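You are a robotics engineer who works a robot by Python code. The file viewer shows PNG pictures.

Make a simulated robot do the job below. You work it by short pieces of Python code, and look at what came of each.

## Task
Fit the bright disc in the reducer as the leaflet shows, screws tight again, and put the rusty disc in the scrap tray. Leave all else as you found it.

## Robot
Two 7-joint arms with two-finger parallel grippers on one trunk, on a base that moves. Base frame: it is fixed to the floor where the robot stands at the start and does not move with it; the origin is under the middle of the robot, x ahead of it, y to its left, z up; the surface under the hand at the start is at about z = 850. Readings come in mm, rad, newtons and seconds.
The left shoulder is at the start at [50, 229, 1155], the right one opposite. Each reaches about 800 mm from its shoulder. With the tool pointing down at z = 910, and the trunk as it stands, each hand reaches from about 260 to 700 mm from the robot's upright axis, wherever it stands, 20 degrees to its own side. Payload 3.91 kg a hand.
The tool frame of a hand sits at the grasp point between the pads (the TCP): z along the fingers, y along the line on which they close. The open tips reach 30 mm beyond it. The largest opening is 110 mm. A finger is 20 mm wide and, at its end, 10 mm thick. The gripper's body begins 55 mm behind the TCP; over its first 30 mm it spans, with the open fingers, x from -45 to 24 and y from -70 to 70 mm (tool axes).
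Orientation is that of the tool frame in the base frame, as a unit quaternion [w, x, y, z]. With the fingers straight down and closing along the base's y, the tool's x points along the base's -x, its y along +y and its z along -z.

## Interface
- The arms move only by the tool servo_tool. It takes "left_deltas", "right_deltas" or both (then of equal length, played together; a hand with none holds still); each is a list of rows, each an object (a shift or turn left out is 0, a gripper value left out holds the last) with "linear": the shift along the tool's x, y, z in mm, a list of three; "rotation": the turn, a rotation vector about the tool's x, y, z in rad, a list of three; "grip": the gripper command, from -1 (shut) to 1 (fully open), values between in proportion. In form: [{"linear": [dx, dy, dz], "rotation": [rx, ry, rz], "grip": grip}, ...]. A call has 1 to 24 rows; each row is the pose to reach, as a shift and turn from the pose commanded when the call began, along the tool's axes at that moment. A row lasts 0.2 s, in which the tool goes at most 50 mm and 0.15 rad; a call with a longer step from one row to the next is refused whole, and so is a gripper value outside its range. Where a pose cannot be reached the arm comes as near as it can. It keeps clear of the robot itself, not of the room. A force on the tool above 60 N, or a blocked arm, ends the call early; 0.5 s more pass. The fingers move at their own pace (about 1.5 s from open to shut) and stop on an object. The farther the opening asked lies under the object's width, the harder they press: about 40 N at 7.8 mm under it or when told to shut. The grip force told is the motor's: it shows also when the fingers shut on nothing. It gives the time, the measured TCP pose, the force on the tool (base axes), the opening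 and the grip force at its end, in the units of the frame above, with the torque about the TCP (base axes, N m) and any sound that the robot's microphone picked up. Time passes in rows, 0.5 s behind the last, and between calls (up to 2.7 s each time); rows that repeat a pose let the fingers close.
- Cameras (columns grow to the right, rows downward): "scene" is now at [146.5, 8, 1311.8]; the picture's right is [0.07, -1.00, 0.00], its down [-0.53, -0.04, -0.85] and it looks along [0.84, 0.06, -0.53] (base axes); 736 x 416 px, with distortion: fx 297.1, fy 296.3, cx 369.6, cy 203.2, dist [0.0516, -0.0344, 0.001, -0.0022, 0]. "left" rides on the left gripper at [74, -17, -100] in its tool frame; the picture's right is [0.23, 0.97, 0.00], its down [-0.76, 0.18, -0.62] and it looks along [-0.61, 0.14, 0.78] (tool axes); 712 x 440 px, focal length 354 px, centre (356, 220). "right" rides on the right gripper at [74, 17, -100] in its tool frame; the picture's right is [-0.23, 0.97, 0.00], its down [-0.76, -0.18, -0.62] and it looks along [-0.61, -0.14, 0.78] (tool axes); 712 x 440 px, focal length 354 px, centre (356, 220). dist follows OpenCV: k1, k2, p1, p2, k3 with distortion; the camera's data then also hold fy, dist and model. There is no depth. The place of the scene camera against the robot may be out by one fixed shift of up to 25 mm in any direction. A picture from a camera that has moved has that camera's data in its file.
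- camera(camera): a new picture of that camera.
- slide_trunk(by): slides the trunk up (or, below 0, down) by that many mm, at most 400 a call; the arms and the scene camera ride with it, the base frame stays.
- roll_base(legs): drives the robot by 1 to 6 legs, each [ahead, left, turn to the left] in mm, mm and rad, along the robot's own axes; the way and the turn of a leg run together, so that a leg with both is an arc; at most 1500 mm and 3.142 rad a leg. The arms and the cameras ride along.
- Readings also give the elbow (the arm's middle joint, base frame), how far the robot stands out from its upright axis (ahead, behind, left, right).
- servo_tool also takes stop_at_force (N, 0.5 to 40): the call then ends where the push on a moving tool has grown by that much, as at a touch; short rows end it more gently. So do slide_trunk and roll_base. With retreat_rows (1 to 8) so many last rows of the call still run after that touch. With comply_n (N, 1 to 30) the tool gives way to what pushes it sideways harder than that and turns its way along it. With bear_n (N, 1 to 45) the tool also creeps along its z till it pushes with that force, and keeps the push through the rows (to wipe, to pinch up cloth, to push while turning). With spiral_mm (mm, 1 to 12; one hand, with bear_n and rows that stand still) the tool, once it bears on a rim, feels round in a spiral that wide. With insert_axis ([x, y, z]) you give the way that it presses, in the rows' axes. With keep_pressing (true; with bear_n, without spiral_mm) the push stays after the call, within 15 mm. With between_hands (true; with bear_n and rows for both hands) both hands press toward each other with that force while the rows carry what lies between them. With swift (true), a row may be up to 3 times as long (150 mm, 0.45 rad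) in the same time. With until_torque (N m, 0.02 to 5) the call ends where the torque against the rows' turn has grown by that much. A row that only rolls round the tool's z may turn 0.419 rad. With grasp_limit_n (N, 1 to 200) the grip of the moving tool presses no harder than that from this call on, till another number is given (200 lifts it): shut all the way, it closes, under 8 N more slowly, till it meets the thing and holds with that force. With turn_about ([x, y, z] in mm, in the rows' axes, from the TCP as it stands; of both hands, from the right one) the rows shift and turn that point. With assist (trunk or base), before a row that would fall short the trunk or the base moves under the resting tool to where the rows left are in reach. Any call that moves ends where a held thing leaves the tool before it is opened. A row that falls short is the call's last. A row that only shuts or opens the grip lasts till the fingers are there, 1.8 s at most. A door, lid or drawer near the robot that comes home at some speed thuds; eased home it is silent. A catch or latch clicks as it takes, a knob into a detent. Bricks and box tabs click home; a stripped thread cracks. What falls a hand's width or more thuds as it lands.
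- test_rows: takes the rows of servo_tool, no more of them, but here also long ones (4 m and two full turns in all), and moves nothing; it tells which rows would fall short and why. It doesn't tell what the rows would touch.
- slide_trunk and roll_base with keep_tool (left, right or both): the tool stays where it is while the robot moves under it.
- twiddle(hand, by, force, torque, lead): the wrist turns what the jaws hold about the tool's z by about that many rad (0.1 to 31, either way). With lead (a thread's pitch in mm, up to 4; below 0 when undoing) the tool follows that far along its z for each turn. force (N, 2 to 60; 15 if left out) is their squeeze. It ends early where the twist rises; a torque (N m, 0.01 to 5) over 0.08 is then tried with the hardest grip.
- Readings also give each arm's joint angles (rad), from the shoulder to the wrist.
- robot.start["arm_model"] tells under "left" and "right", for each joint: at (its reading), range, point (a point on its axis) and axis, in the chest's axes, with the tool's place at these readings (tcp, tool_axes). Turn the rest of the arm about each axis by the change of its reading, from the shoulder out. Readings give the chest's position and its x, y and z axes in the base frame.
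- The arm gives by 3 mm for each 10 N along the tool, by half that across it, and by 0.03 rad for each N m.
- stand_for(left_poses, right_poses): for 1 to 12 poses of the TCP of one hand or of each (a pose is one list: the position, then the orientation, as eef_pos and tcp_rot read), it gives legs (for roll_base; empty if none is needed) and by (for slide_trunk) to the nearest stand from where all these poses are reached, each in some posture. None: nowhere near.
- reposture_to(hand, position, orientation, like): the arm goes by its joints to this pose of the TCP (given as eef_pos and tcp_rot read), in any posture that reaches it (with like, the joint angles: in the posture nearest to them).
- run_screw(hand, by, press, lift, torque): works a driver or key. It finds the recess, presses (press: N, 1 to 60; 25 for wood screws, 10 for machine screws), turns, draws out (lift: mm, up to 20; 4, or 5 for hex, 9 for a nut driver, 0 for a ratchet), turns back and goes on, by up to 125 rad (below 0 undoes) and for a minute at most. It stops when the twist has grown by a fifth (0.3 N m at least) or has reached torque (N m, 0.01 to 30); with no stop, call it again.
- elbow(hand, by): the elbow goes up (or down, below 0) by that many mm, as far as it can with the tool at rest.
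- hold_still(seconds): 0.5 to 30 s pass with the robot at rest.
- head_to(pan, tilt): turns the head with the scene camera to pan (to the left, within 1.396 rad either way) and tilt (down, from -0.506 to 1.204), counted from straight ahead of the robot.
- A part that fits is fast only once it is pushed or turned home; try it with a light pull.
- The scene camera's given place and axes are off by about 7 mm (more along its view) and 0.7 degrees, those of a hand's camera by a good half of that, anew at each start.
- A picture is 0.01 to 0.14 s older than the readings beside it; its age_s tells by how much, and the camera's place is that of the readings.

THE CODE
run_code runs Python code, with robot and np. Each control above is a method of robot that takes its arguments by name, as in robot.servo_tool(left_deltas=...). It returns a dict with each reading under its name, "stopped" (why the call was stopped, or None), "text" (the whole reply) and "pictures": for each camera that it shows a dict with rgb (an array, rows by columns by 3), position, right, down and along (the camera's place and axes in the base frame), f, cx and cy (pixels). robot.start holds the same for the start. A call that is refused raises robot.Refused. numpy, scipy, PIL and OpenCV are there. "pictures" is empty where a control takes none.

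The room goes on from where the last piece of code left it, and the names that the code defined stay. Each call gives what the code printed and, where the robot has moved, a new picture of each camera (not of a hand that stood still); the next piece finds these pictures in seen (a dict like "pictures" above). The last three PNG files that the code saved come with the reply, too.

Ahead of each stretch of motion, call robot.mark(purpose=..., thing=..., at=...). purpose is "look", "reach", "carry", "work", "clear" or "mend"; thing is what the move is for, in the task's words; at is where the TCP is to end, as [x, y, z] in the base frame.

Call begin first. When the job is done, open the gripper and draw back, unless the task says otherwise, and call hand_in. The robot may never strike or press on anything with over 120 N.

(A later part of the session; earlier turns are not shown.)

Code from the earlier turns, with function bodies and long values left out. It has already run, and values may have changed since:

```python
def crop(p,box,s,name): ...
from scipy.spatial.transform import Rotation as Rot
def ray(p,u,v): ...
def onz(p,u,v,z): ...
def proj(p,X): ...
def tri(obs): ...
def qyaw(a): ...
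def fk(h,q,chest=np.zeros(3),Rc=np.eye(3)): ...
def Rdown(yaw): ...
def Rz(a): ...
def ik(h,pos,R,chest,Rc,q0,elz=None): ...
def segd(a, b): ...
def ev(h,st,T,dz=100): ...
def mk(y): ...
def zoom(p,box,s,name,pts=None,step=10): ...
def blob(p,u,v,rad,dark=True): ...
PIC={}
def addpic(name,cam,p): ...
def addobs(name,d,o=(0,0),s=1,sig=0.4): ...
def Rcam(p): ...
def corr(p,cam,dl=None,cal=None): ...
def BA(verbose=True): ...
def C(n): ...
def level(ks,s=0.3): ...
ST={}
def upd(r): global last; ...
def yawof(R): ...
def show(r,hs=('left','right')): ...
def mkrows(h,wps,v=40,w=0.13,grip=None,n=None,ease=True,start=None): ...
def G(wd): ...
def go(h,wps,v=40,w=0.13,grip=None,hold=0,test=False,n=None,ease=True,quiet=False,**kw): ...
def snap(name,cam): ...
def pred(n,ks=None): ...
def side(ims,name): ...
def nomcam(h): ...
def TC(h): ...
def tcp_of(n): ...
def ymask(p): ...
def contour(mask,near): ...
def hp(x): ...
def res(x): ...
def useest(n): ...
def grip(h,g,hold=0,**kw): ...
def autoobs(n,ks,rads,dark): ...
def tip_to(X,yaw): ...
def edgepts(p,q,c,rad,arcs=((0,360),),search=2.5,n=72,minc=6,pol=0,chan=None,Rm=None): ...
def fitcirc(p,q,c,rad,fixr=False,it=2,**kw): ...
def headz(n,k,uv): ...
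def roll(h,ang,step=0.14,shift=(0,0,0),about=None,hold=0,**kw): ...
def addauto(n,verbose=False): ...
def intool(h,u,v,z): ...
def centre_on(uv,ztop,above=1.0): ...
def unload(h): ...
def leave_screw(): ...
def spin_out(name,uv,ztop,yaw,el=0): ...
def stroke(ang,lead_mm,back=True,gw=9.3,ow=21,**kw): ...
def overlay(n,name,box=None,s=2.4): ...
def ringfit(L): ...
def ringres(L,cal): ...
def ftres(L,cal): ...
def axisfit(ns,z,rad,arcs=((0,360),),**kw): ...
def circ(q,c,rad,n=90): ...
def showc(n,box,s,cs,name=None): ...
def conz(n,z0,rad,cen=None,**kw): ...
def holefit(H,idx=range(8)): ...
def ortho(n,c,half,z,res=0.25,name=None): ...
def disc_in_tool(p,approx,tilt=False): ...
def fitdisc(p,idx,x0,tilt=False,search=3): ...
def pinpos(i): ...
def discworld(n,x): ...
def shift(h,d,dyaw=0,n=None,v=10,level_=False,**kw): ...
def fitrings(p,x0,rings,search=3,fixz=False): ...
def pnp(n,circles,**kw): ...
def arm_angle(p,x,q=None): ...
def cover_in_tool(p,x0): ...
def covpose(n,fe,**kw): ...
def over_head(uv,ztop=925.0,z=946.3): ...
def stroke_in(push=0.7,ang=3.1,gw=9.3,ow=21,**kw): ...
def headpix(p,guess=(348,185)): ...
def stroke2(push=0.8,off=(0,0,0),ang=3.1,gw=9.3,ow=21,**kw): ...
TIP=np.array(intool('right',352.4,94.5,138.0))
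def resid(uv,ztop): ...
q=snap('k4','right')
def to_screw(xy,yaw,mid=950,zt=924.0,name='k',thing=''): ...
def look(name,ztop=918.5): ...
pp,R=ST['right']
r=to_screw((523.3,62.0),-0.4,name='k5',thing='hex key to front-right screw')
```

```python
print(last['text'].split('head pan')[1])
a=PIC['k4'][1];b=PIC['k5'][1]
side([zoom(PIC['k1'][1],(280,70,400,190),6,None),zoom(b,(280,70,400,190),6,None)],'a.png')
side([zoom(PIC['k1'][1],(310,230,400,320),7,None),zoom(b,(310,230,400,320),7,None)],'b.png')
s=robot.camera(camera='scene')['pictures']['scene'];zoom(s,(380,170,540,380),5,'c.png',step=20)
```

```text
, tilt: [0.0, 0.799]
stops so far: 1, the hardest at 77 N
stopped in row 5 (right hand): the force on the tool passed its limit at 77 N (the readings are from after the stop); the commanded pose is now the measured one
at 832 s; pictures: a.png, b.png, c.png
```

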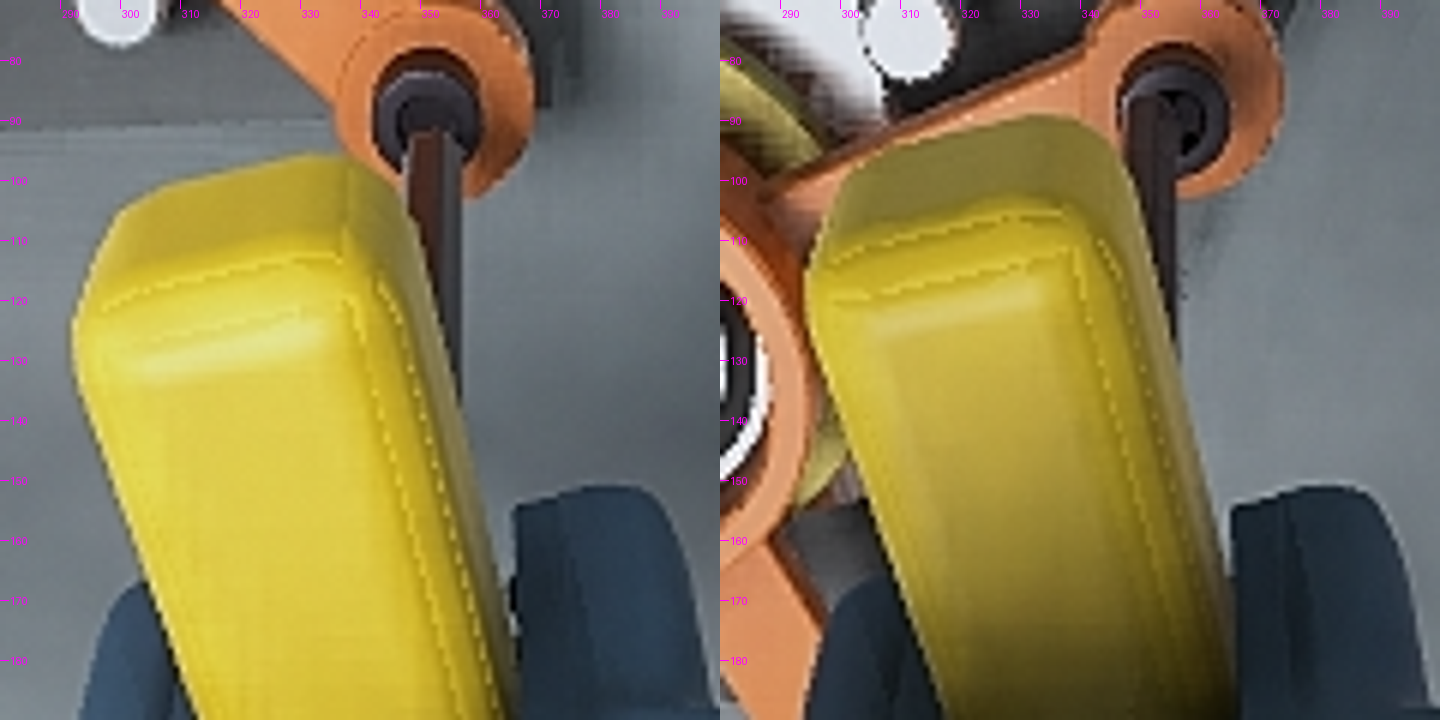

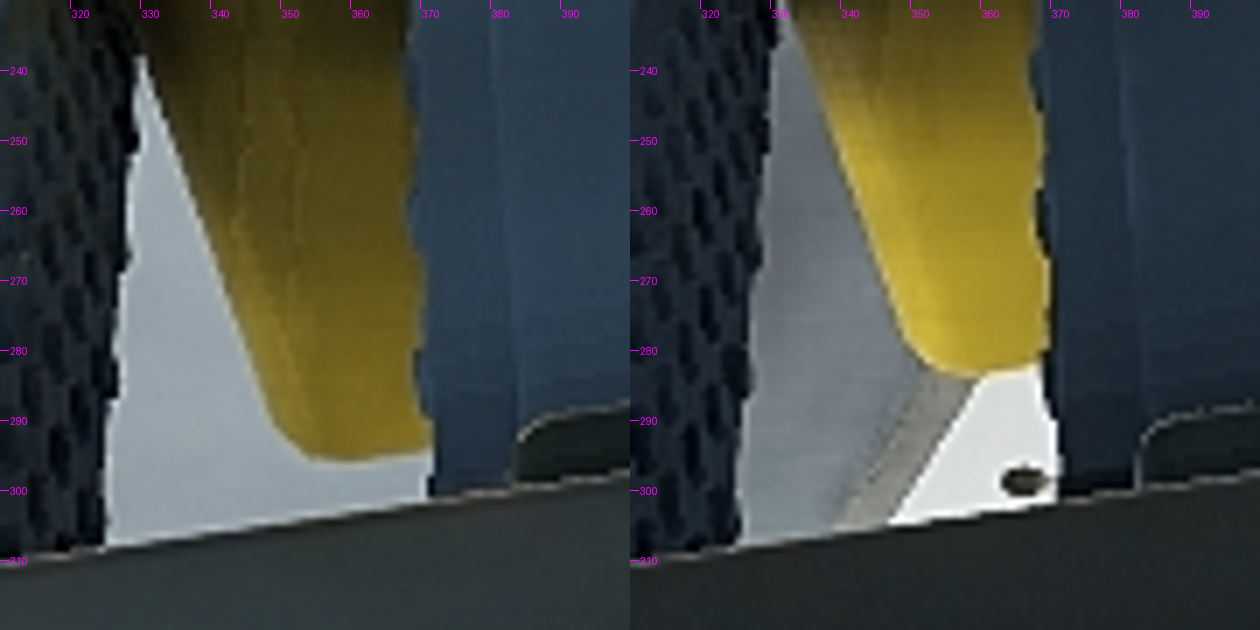

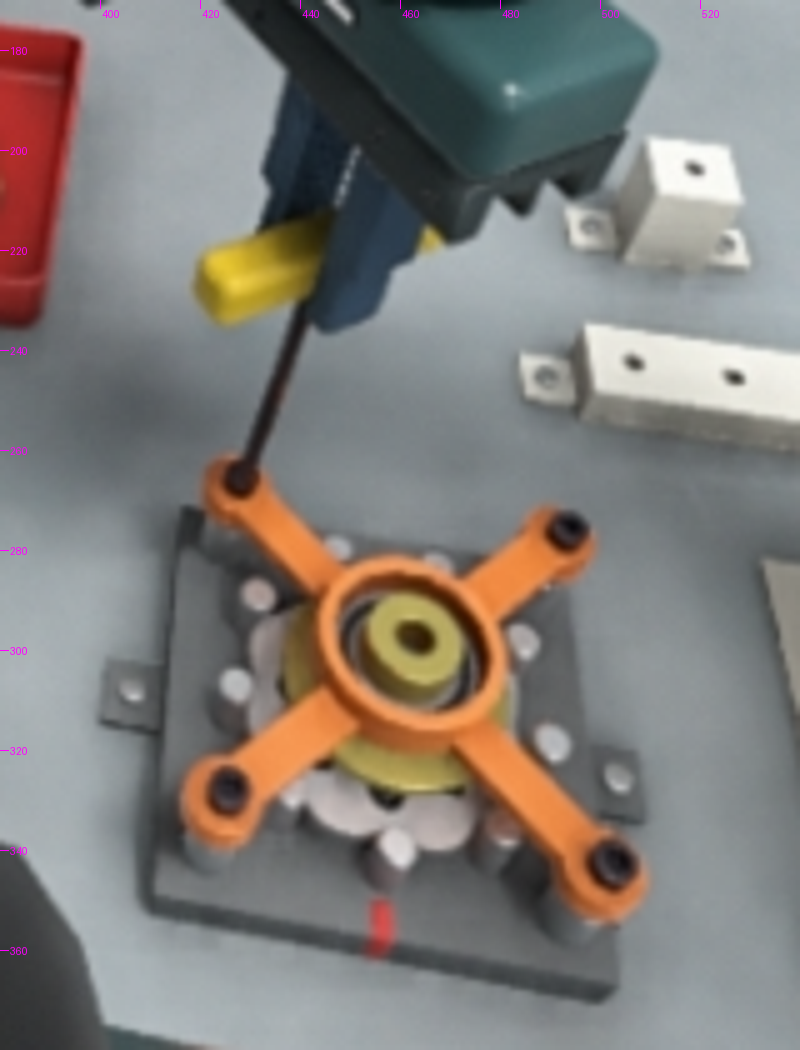

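```python
from scipy.optimize import least_squares
old=[((338.5,120.3),1.3),((298,128),1.3),((332,95.7),17.5),((358,296),3.0),((352.4,94.5),138.0)]
new=np.array([(339.3,111.8),(299.5,120),(333,89),(358,283.7),(351.7,88.9)])
P0=np.array([intool('right',*uv,z) for uv,z in old]);print(P0)
def f(x):
    Rr=Rot.from_rotvec([x[4],x[3],0]).as_matrix()
    return np.r_[(proj(TC('right'),P0@Rr.T+x[:3])-new).ravel(),x[1]*3,x[4]*200]
s=least_squares(f,np.zeros(5));print(s.x,s.fun.round(2))
Rr=Rot.from_rotvec([s.x[4],s.x[3],0]).as_matrix();TIPn=Rr@TIP+s.x[:3];print(TIPn)
pp,R=ST['right'];print(pp+R@TIPn)
print(pp+R@intool('right',355.6,89.8,pp[2]-918.5))
```

```text
[[ 37.63   6.26   1.3 ]
 [ 37.98  -6.31   1.3 ]
 [ 39.89   4.02  17.5 ]
 [-44.7   -5.96   3.  ]
 [ -1.52   0.73 138.  ]]
[ 0.1  -0.01  6.46  0.01  0.  ] [-0.24  0.39  0.73 -0.31 -0.4  -0.21 -0.2   0.22  0.11 -0.1  -0.04  0.06]
[  0.18   0.67 144.47]
[630.25 175.69 916.77]
[632.64 176.62 918.57]
at 832 s; pictures: none, as the robot has not moved
```

```python
TIP=np.array(intool('right',351.7,88.9,144.0));print(TIP)
pp,R=ST['right'];X=pp+R@intool('right',355.6,89.8,pp[2]-918.3)
wp=[(pp+[0,0,4],R),tip_to([X[0],X[1],920.3],-0.9)]
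robot.mark(purpose='mend',thing='hex key back over back-left screw',at=wp[-1][0].tolist())
r=upd(robot.servo_tool(right_deltas=mkrows('right',wp[:1],n=1,ease=False)+mkrows('right',wp[1:],n=1,ease=False)*2,stop_at_force=10));show(r,('right',))
look('k6',918.3)
```

```text
[  0.28   0.62 144.  ]
t 832.6 stopped None
right [ 632.9  175.2 1061.6] yaw -0.902 z [-3.5 -2.7] F [-0.5, 0.4, -0.9] M [0.0, -0.02, 0.02] w 16.8 g 40.3 
   q [1.85, 0.609, -1.89, 1.923, -1.405, 1.351, -0.778] elb [582.5, -114.8, 1318.0]
  > right joints allow a turn about the tool's z of: [3.84, -2.094]
  > stops so far: 1, the hardest at 77 N
[[351.7   88.9 ]
 [351.69  89.25]] [632.71 175.41 917.6 ]
at 833 s; pictures: scene, right, a.png
```

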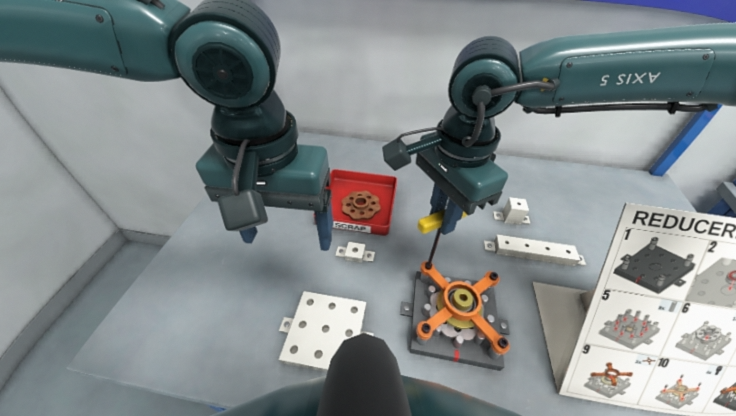

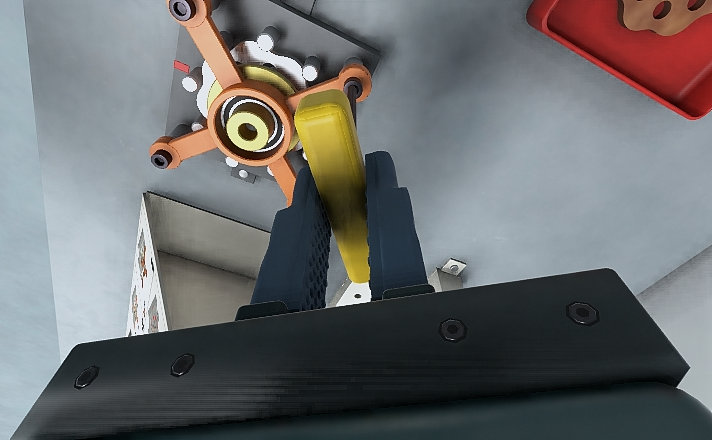

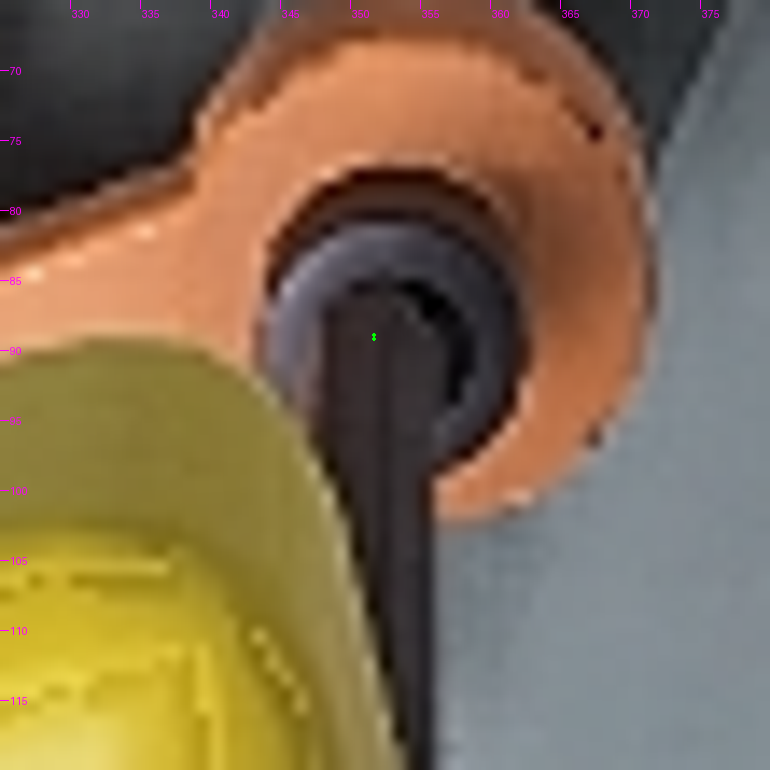

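```python
d=resid((353.0,89.6),918.3);print(d)
sh=(ST['right'][1].T@d).round(3).tolist()
rows=[{'linear':sh}]*4+[{'linear':sh,'rotation':[0,0,0.02*(i+1)]} for i in range(16)]
robot.mark(purpose='mend',thing='back-left cover screw',at=[633,176,1056])
r=upd(robot.servo_tool(right_deltas=rows,turn_about=TIP.tolist(),bear_n=8,until_torque=0.42));show(r,('right',))
look('k7',918.3)
```

```text
[0.9  0.17 0.  ]
t 835.1 stopped stopped in row 10 (right hand): the torque grew by the amount asked; the commanded pose is now the measured one
right [ 633.6  176.5 1056.5] yaw -0.968 z [ 4.4 -4.6] F [-0.2, 0.3, -0.8] M [0.0, -0.03, 0.09] w 16.8 g 40.1 
   q [1.84, 0.6, -1.895, 1.923, -1.422, 1.344, -0.703] elb [580.9, -109.9, 1313.5]
  > right joints allow a turn about the tool's z of: [4.014, -2.269]
  > stops so far: 1, the hardest at 77 N
  > stopped in row 10 (right hand): the torque grew by the amount asked; the commanded pose is now the measured one
[[351.7   88.9 ]
 [351.66  91.85]] [634.59 176.42 912.5 ]
at 835 s; pictures: scene, right, a.png
```

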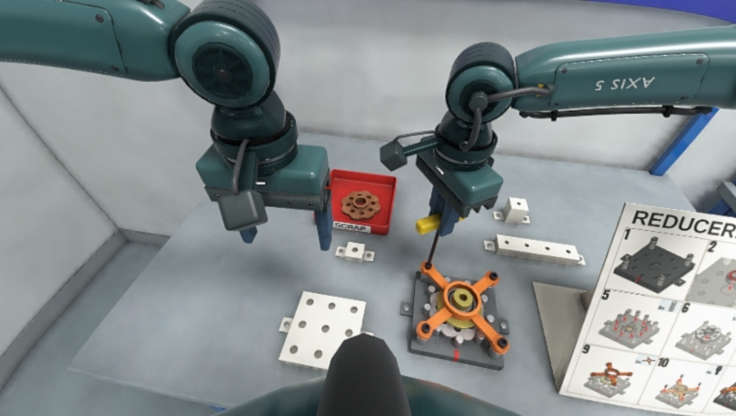

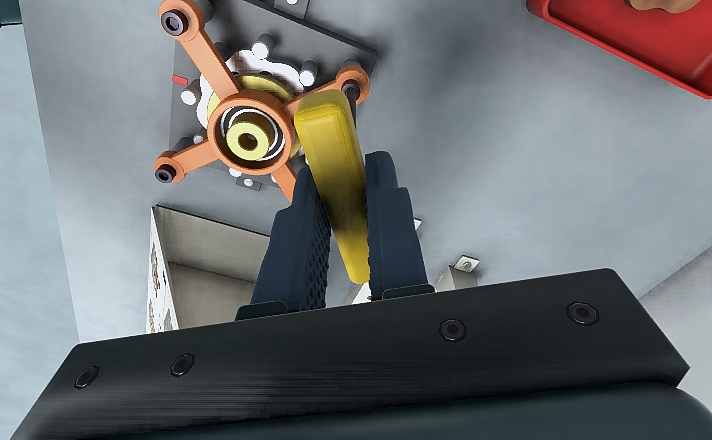

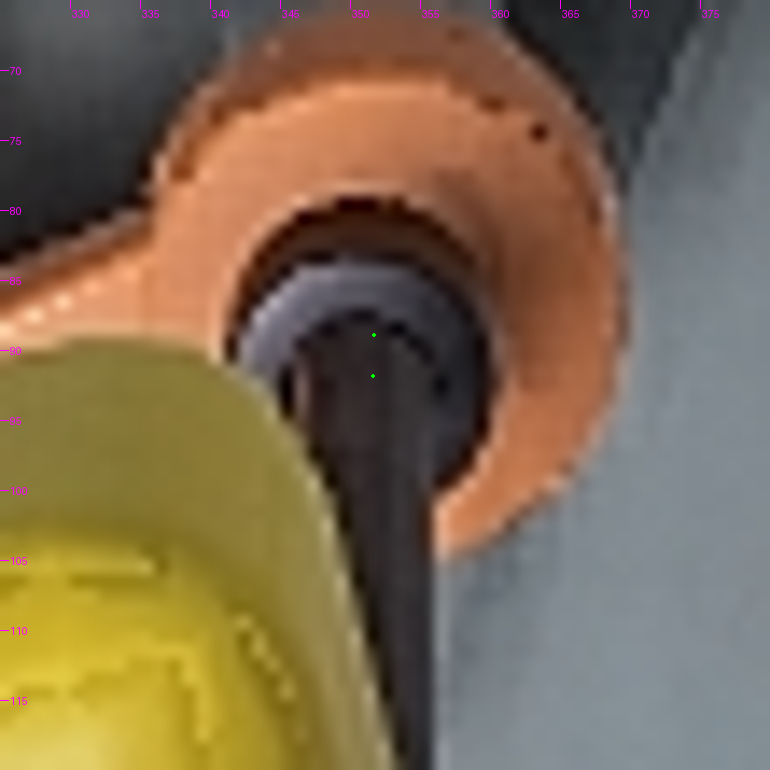

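```python
def draw_out(back=0.04,lift=13):
    rot=[0,0,-back]
    rows=[{'rotation':rot}]*2+[{'rotation':rot,'linear':[0,0,-z]} for z in (3,8,lift)]
    r=upd(robot.servo_tool(right_deltas=rows,turn_about=TIP.tolist(),stop_at_force=12));show(r,('right',));return r
robot.mark(purpose='clear',thing='hex key out of back-left screw',at=(ST['right'][0]+[0,0,13]).tolist())
r=draw_out()
look('k8',918.3)
```

```text
t 836.5 stopped None
right [ 633.5  176.  1068.7] yaw -0.936 z [ 5.4 -2.7] F [0.1, 0.7, -0.9] M [0.01, -0.01, -0.02] w 16.8 g 39.8 
   q [1.859, 0.609, -1.876, 1.925, -1.4, 1.368, -0.74] elb [582.2, -114.2, 1317.4]
  > right joints allow a turn about the tool's z of: [4.014, -2.269]
  > stops so far: 1, the hardest at 77 N
[[351.7   88.9 ]
 [351.73  85.78]] [634.61 176.2  924.7 ]
at 837 s; pictures: scene, right, a.png
```

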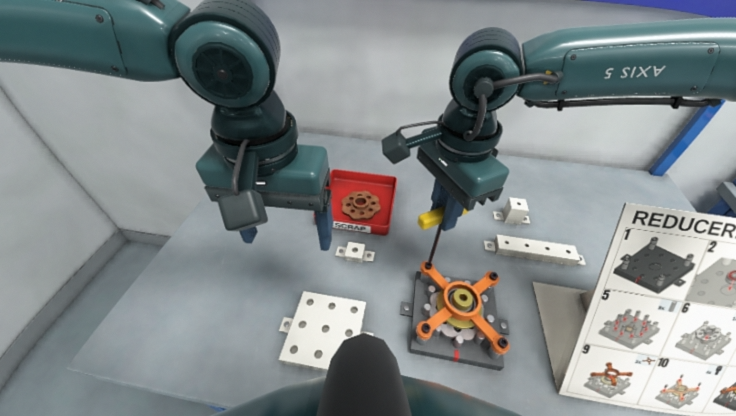

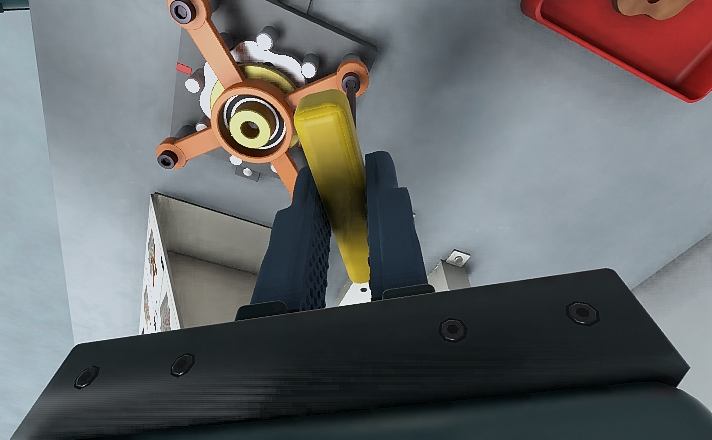

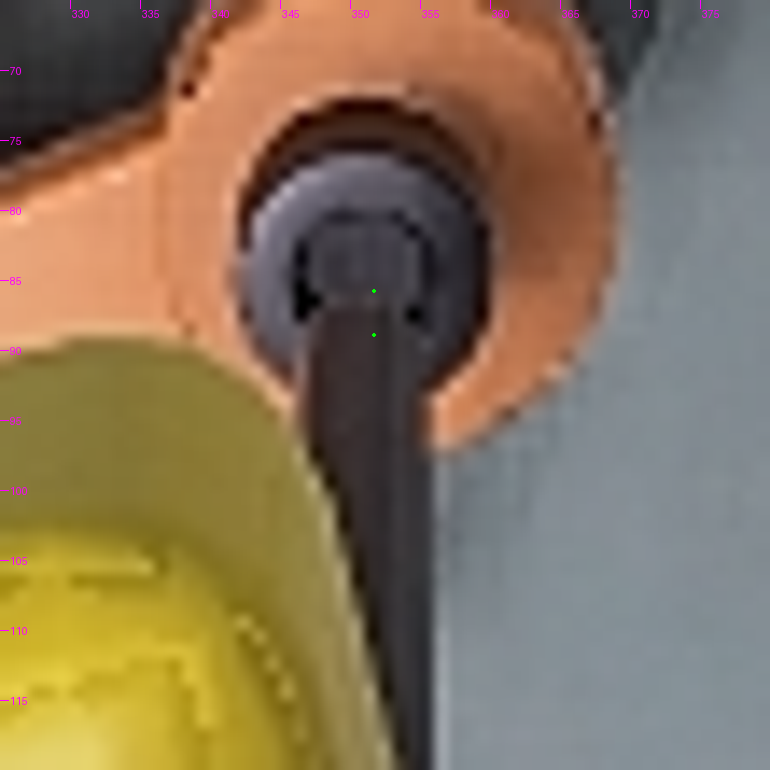

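```python
TIP=np.array(intool('right',351.1,89.2,143.8));print(TIP)
def to_screw(xy,yaw,mid=948,zt=924.0,name='k',thing=''):
    pp,R=ST['right'];T=pp+R@TIP;y0=yawof(R)
    xy=np.array(xy,float)
    a=T[:2]+(xy-T[:2])*0.15;b=T[:2]+(xy-T[:2])*0.8
    wp=[tip_to([*a,mid],y0+(yaw-y0)*0.2),tip_to([*b,mid-2],y0+(yaw-y0)*0.85),tip_to([*xy,zt+6],yaw),tip_to([*xy,zt],yaw)]
    t=go('right',wp,v=28,test=True)
    if 'every row is in reach' not in t: return None
    robot.mark(purpose='carry',thing=thing,at=wp[-1][0].tolist())
    r=go('right',wp,v=28)
    look(name,918.3);return r
r=to_screw((523.3,62.0),-0.4,name='k9',thing='hex key to front-right screw')
```

```text
[  0.23   0.2  143.8 ]
8 every row is in reach
t 838.6 stopped None
right [ 523.6   59.5 1068.2] yaw -0.394 z [-1.6  2.4] F [0.4, 0.1, -1.8] M [-0.03, 0.0, -0.02] w 16.8 g 40.1 
   q [1.918, 1.089, -1.899, 2.482, -1.487, 1.435, -1.183] elb [497.6, -240.6, 1296.4]
  > right joints allow a turn about the tool's z of: [4.189, -1.745]
  > stops so far: 1, the hardest at 77 N
[[351.1   89.2 ]
 [351.16  86.29]] [523.23  60.11 924.4 ]
at 839 s; pictures: scene, right, a.png
```

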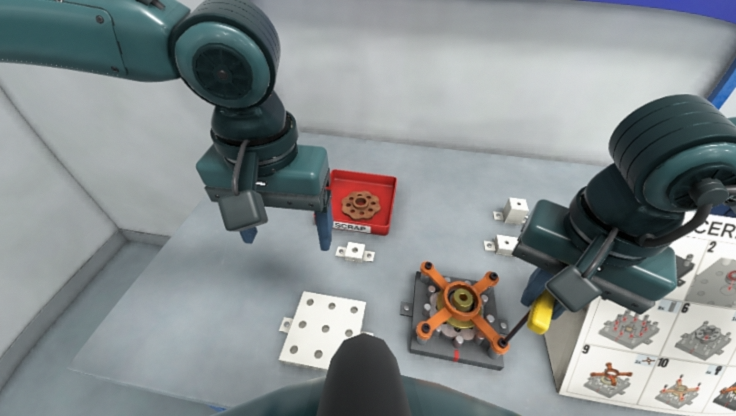

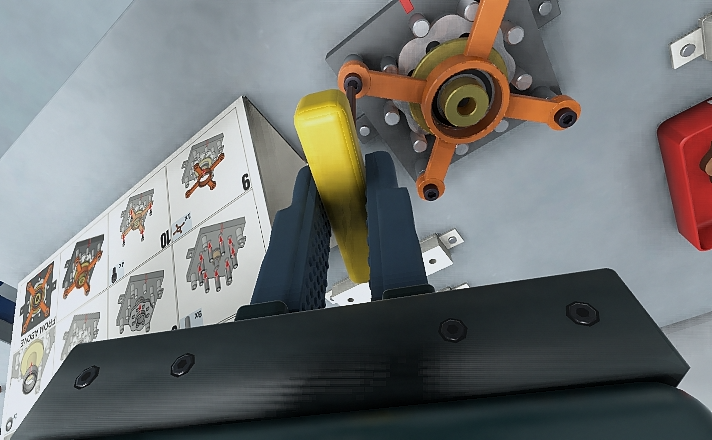

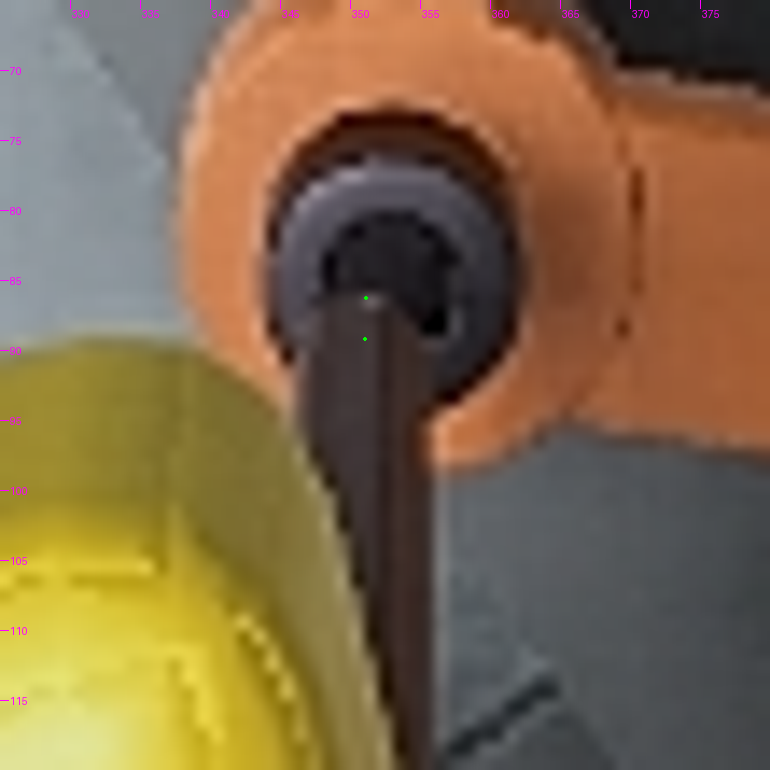

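```python
robot.mark(purpose='work',thing='front-right cover screw',at=[523.3,61.5,1056.5])
r=centre_on((353.0,85.4),918.3)
look('k10',918.3)
```

```text
head at [523.48  61.5  918.3 ] tip at [523.23  60.11 924.4 ]
t 839.4 stopped None
right [ 525.2   61.2 1063.9] yaw -0.394 z [-1.6  2.4] F [-0.2, 0.7, -0.1] M [0.03, -0.01, -0.02] w 16.8 g 39.8 
   q [1.906, 1.08, -1.904, 2.478, -1.503, 1.426, -1.178] elb [502.0, -235.8, 1295.9]
  > right joints allow a turn about the tool's z of: [4.189, -1.745]
  > stops so far: 1, the hardest at 77 N
[[351.1   89.2 ]
 [351.12  88.33]] [524.83  61.81 920.1 ]
at 839 s; pictures: scene, right, a.png
```

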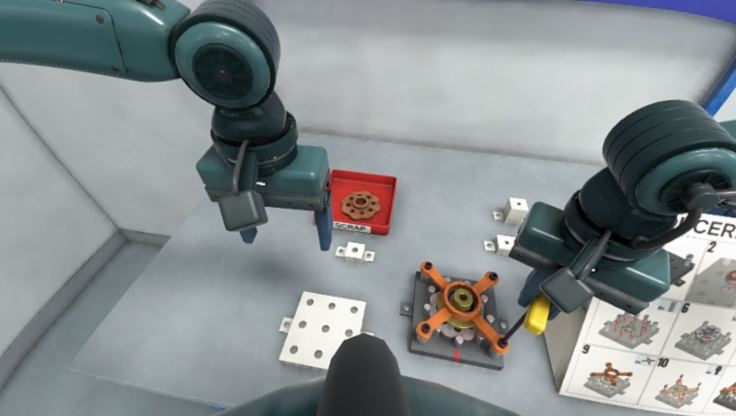

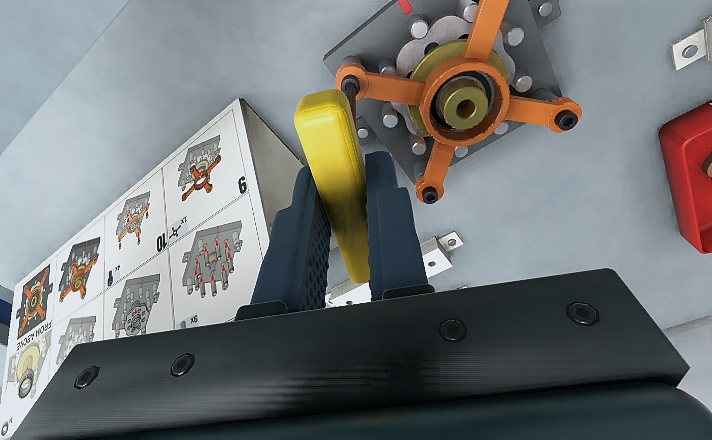

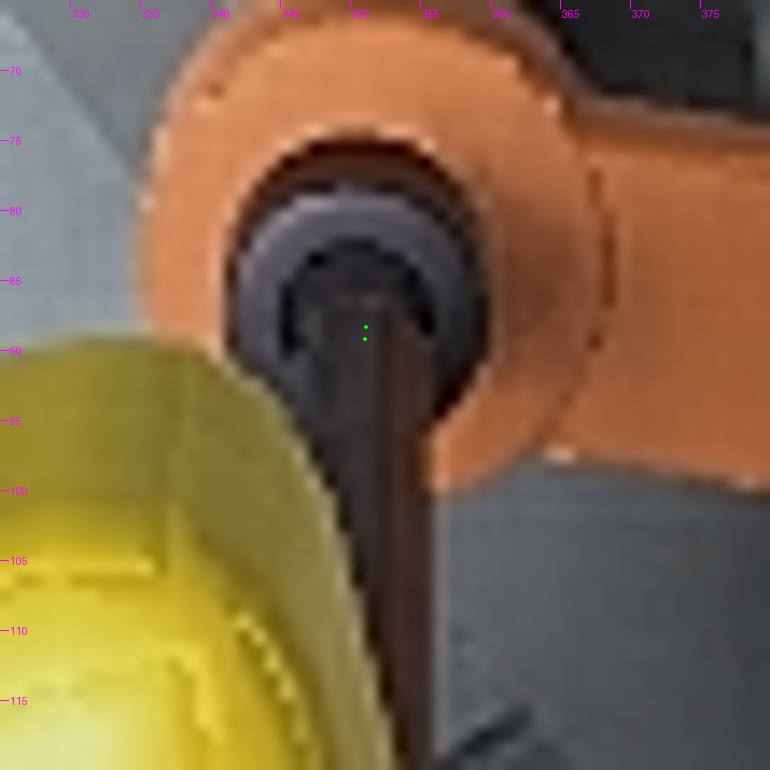

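```python
d=resid((350.4,87.5),918.3);print(d)
r=roll('right',1.44,step=0.06,shift=d,about=TIP,bear_n=8,until_torque=0.42)
print(r['text'].split('head pan')[1][:700])
look('k11',918.3)
```

```text
[-0.74 -0.07  0.  ]
t 844.6 stopped None
right [ 523.7   62.6 1057.7] yaw -1.835 z [-2.3 -6.8] F [0.1, -0.3, 8.2] M [-0.14, 0.08, 0.16] w 16.8 g 40.2 
   q [1.834, 1.075, -1.862, 2.477, -1.538, 1.445, 0.274] elb [508.0, -232.1, 1289.1]
  > right joints allow a turn about the tool's z of: [2.618, -3.142]
  > stops so far: 1, the hardest at 77 N
, tilt: [0.0, 0.799]
stops so far: 1, the hardest at 77 N
[[351.1   89.2 ]
 [351.05  91.44]] [523.62  61.79 913.9 ]
at 845 s; pictures: scene, right, a.png
```

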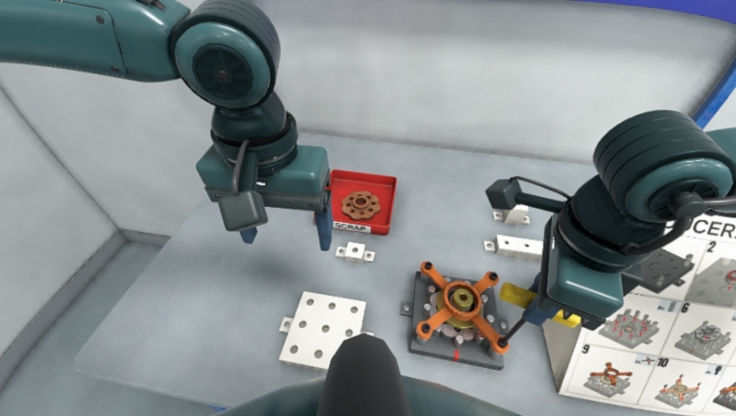

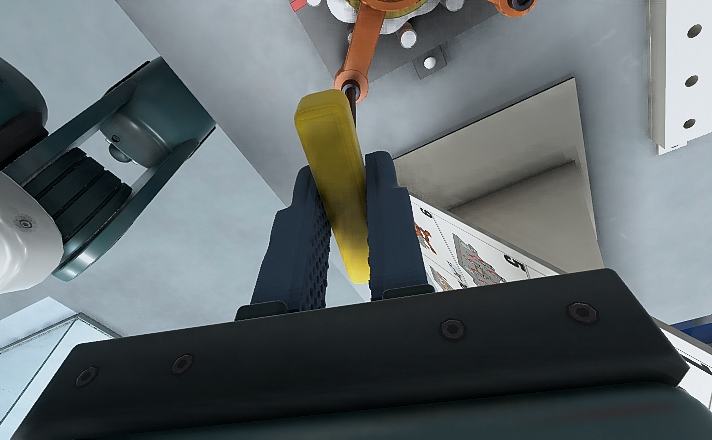

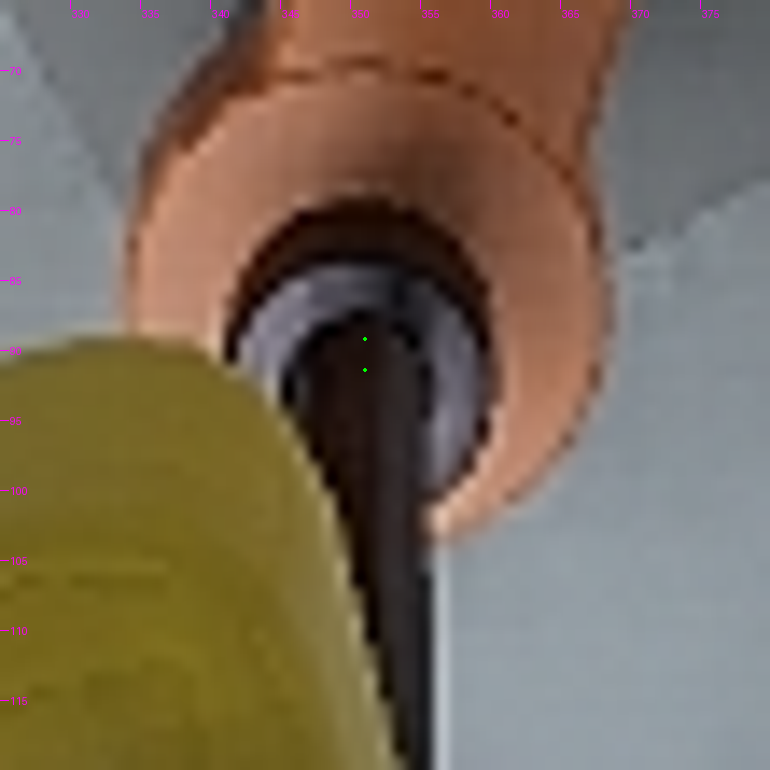

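```python
r=roll('right',0.42,step=0.03,about=TIP,hold=1,bear_n=8,until_torque=0.29)
print(r['text'].split('head pan')[1][:700])
```

```text
t 850.0 stopped stopped in row 12 (right hand): the torque grew by the amount asked; the commanded pose is now the measured one
right [ 523.9   62.4 1057.7] yaw -2.152 z [ 1.1 -6.2] F [0.5, -0.1, 0.1] M [-0.02, 0.0, 0.12] w 16.8 g 39.7 
   q [1.82, 1.079, -1.847, 2.477, -1.539, 1.45, 0.592] elb [508.3, -232.0, 1281.1]
  > right joints allow a turn about the tool's z of: [2.269, -3.491]
  > stops so far: 1, the hardest at 77 N
  > stopped in row 12 (right hand): the torque grew by the amount asked; the commanded pose is now the measured one
, tilt: [0.0, 0.799]
stops so far: 1, the hardest at 77 N
stopped in row 12 (right hand): the torque grew by the amount asked; the commanded pose is now the measured one
at 850 s; pictures: scene, right
```

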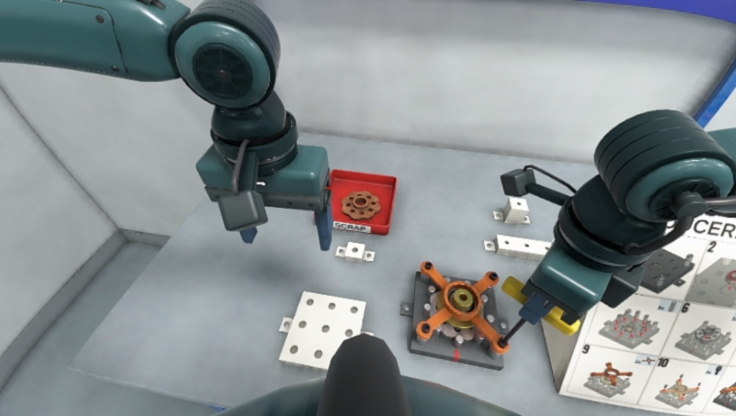

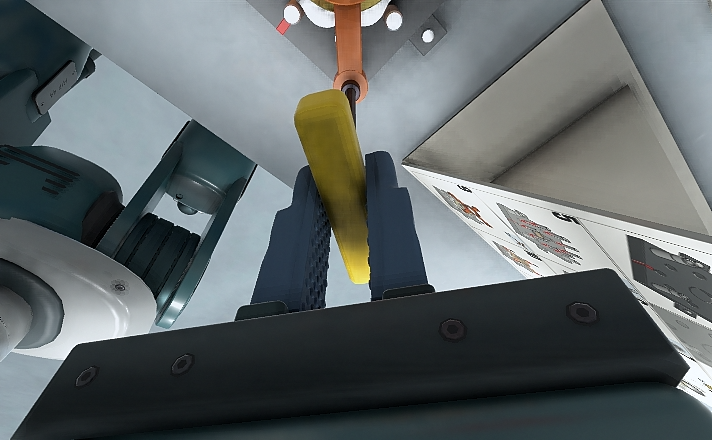

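```python
robot.mark(purpose='clear',thing='hex key out of front-right screw',at=(ST['right'][0]+[0,0,13]).tolist())
r=draw_out()
if not r['stopped']:
    for y1,y2 in [(0.7,-1.7),(-2.2,-4.3)]:
        wp=[tip_to([522,120,945],(-2.11+y1)/2),tip_to([522,174.2,924],y1)]+[tip_to([522,174.2,913],y1+(y2-y1)*k/4) for k in range(1,5)]
        rows=mkrows('right',wp,200,0.3,ease=False)
        print(y1,len(rows),robot.test_rows(right_deltas=rows)['text'])
```

```text
t 851.3 stopped None
right [ 523.2   62.1 1070. ] yaw -2.115 z [-4.2 -4.7] F [-0.6, -0.2, -1.2] M [0.02, 0.0, 0.03] w 16.8 g 39.7 
   q [1.845, 1.082, -1.817, 2.477, -1.491, 1.475, 0.552] elb [504.6, -233.9, 1286.4]
  > right joints allow a turn about the tool's z of: [2.443, -3.491]
  > stops so far: 1, the hardest at 77 N
0.7 18 every row is in reach
-2.2 8 every row is in reach
at 851 s; pictures: scene, right
```

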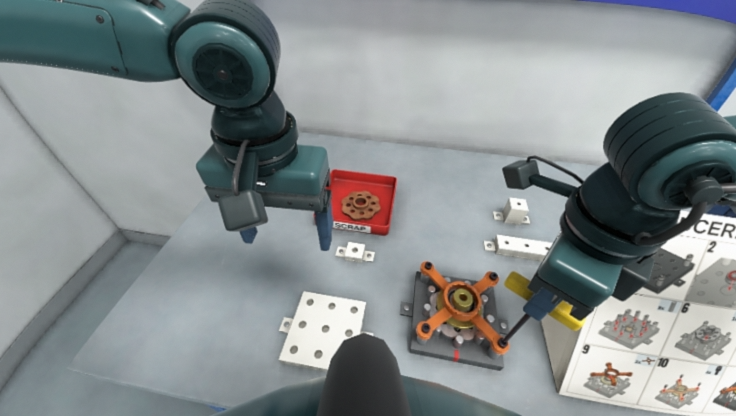

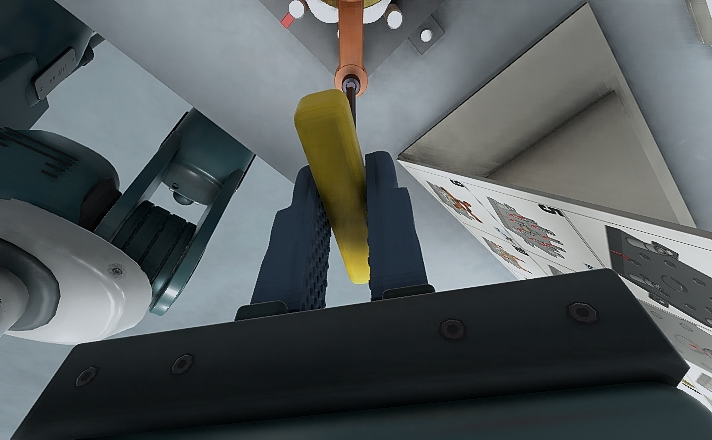

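```python
wp=[tip_to([522,70,940],-1.75),tip_to([519,120,946],-0.7),tip_to([521,168,936],0.35),tip_to([521.8,174.2,924],0.6)]
t=go('right',wp,v=28,w=0.14,test=True)
if 'every row is in reach' in t:
    robot.mark(purpose='carry',thing='hex key to front-left screw',at=wp[-1][0].tolist())
    r=go('right',wp,v=28,w=0.14);look('k12',918.3)
```

```text
21 every row is in reach
t 855.8 stopped None
right [ 522.   174.5 1067.9] yaw 0.599 z [-1.3 -2.5] F [0.0, -0.4, -0.7] M [-0.03, -0.01, -0.03] w 16.8 g 40.4 
   q [1.721, 0.627, -1.693, 2.286, -1.499, 1.47, -1.89] elb [584.6, -116.9, 1287.1]
  > right joints allow a turn about the tool's z of: [4.887, -1.047]
  > stops so far: 1, the hardest at 77 N
[[351.1   89.2 ]
 [351.18  86.42]] [521.51 174.17 924.1 ]
at 856 s; pictures: scene, right, a.png
```

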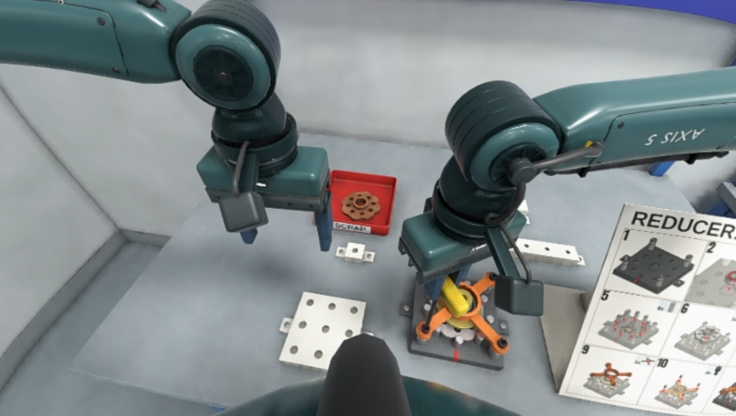

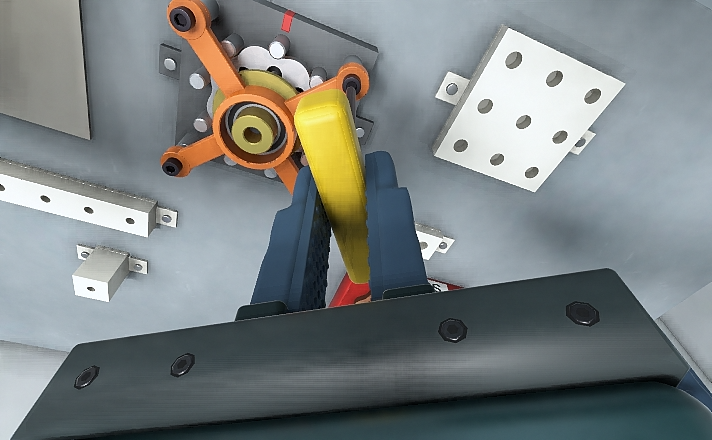

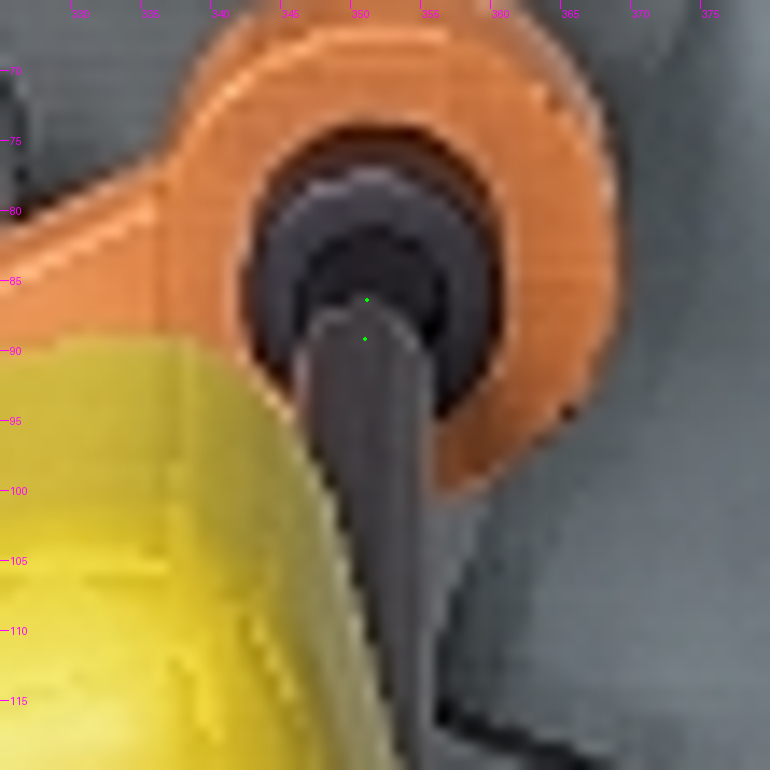

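```python
robot.mark(purpose='work',thing='front-left cover screw',at=[522,174.5,1056.5])
d=resid((351.4,86.4),918.3)+[0,0,-3.5];print(d)
r=roll('right',1.44,step=0.06,shift=d,about=TIP,bear_n=8,until_torque=0.42)
print(r['text'].split('head pan')[1][:700])
look('k13',918.3)
```

```text
[-0.07  0.13 -3.5 ]
t 861.6 stopped stopped in row 21 (right hand): the torque grew by the amount asked; the commanded pose is now the measured one
right [ 520.1  174.7 1056.3] yaw -0.601 z [ 7.6 -2.4] F [-0.6, -0.4, 0.0] M [0.0, 0.04, 0.06] w 16.8 g 40.4 
   q [1.686, 0.623, -1.696, 2.295, -1.545, 1.47, -0.672] elb [589.9, -117.3, 1276.3]
  > right joints allow a turn about the tool's z of: [3.665, -2.269]
  > stops so far: 1, the hardest at 77 N
  > stopped in row 21 (right hand): the torque grew by the amount asked; the commanded pose is now the measured one
, tilt: [0.0, 0.799]
stops so far: 1, the hardest at 77 N
stopped in row 21 (right hand): the torque grew by the amount asked; the commanded pose is now the measured one
[[351.1   89.2 ]
 [351.06  92.16]] [521.12 174.65 912.5 ]
at 862 s; pictures: scene, right, a.png
```

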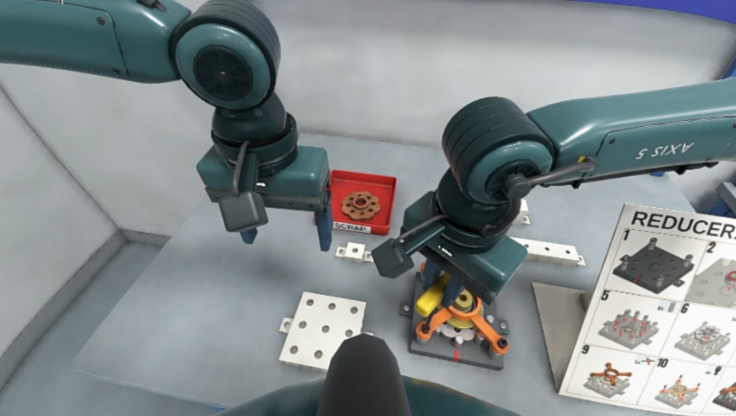

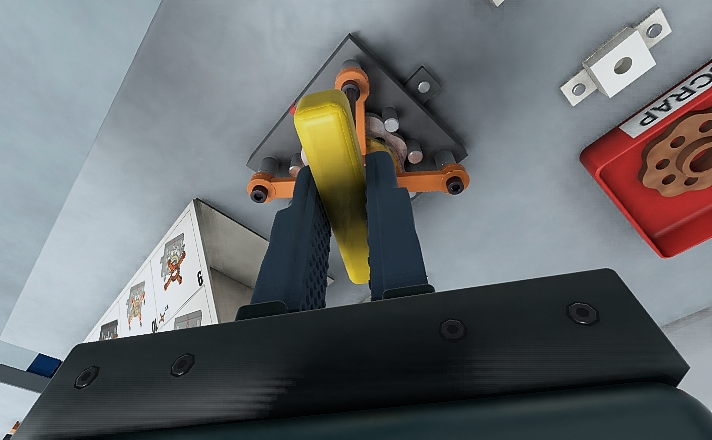

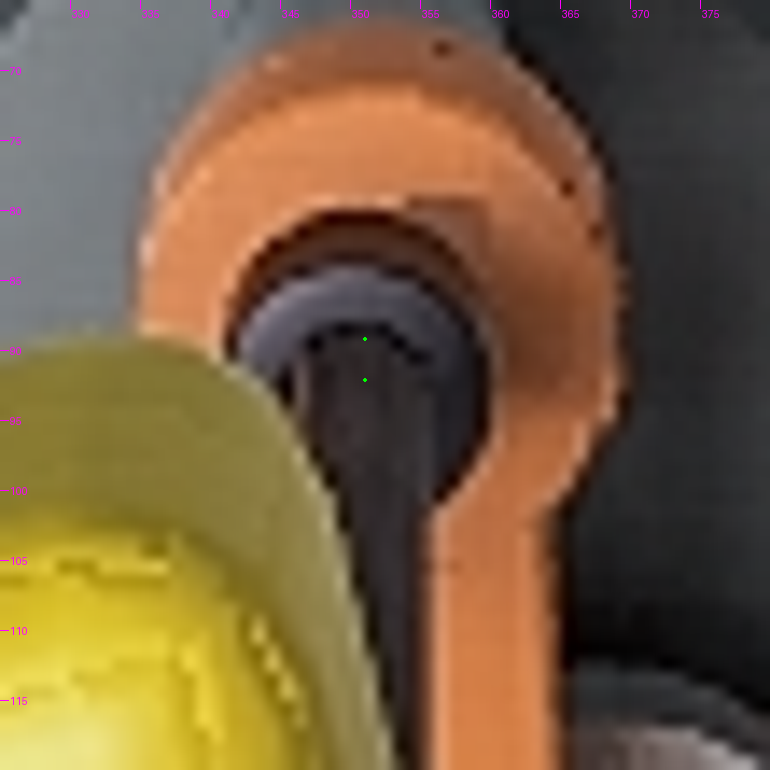

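```python
robot.mark(purpose='clear',thing='hex key out of front-left screw',at=(ST['right'][0]+[0,0,13]).tolist())
r=draw_out()
if not r['stopped']:
    r=to_screw((635.6,63.6),0.1,name='k14',thing='hex key to back-right screw')
```

```text
t 863.0 stopped None
right [ 519.4  175.  1070.5] yaw -0.563 z [ 5.8 -1.7] F [0.3, 0.5, -0.3] M [-0.01, 0.0, -0.01] w 16.8 g 40.0 
   q [1.709, 0.627, -1.667, 2.295, -1.503, 1.491, -0.716] elb [585.7, -118.2, 1285.6]
  > right joints allow a turn about the tool's z of: [3.665, -2.269]
  > stops so far: 1, the hardest at 77 N
8 every row is in reach
t 865.1 stopped None
right [ 639.5   62.3 1067.6] yaw 0.098 z [-2.1  1.9] F [1.4, -0.4, -0.1] M [-0.01, 0.01, -0.02] w 16.8 g 40.1 
   q [1.676, 1.005, -1.67, 2.061, -1.524, 1.534, -1.984] elb [525.7, -220.8, 1265.1]
  > right joints allow a turn about the tool's z of: [4.887, -0.873]
  > stops so far: 1, the hardest at 77 N
[[351.1   89.2 ]
 [351.15  86.56]] [638.95  62.75 923.8 ]
at 865 s; pictures: scene, right, a.png
```

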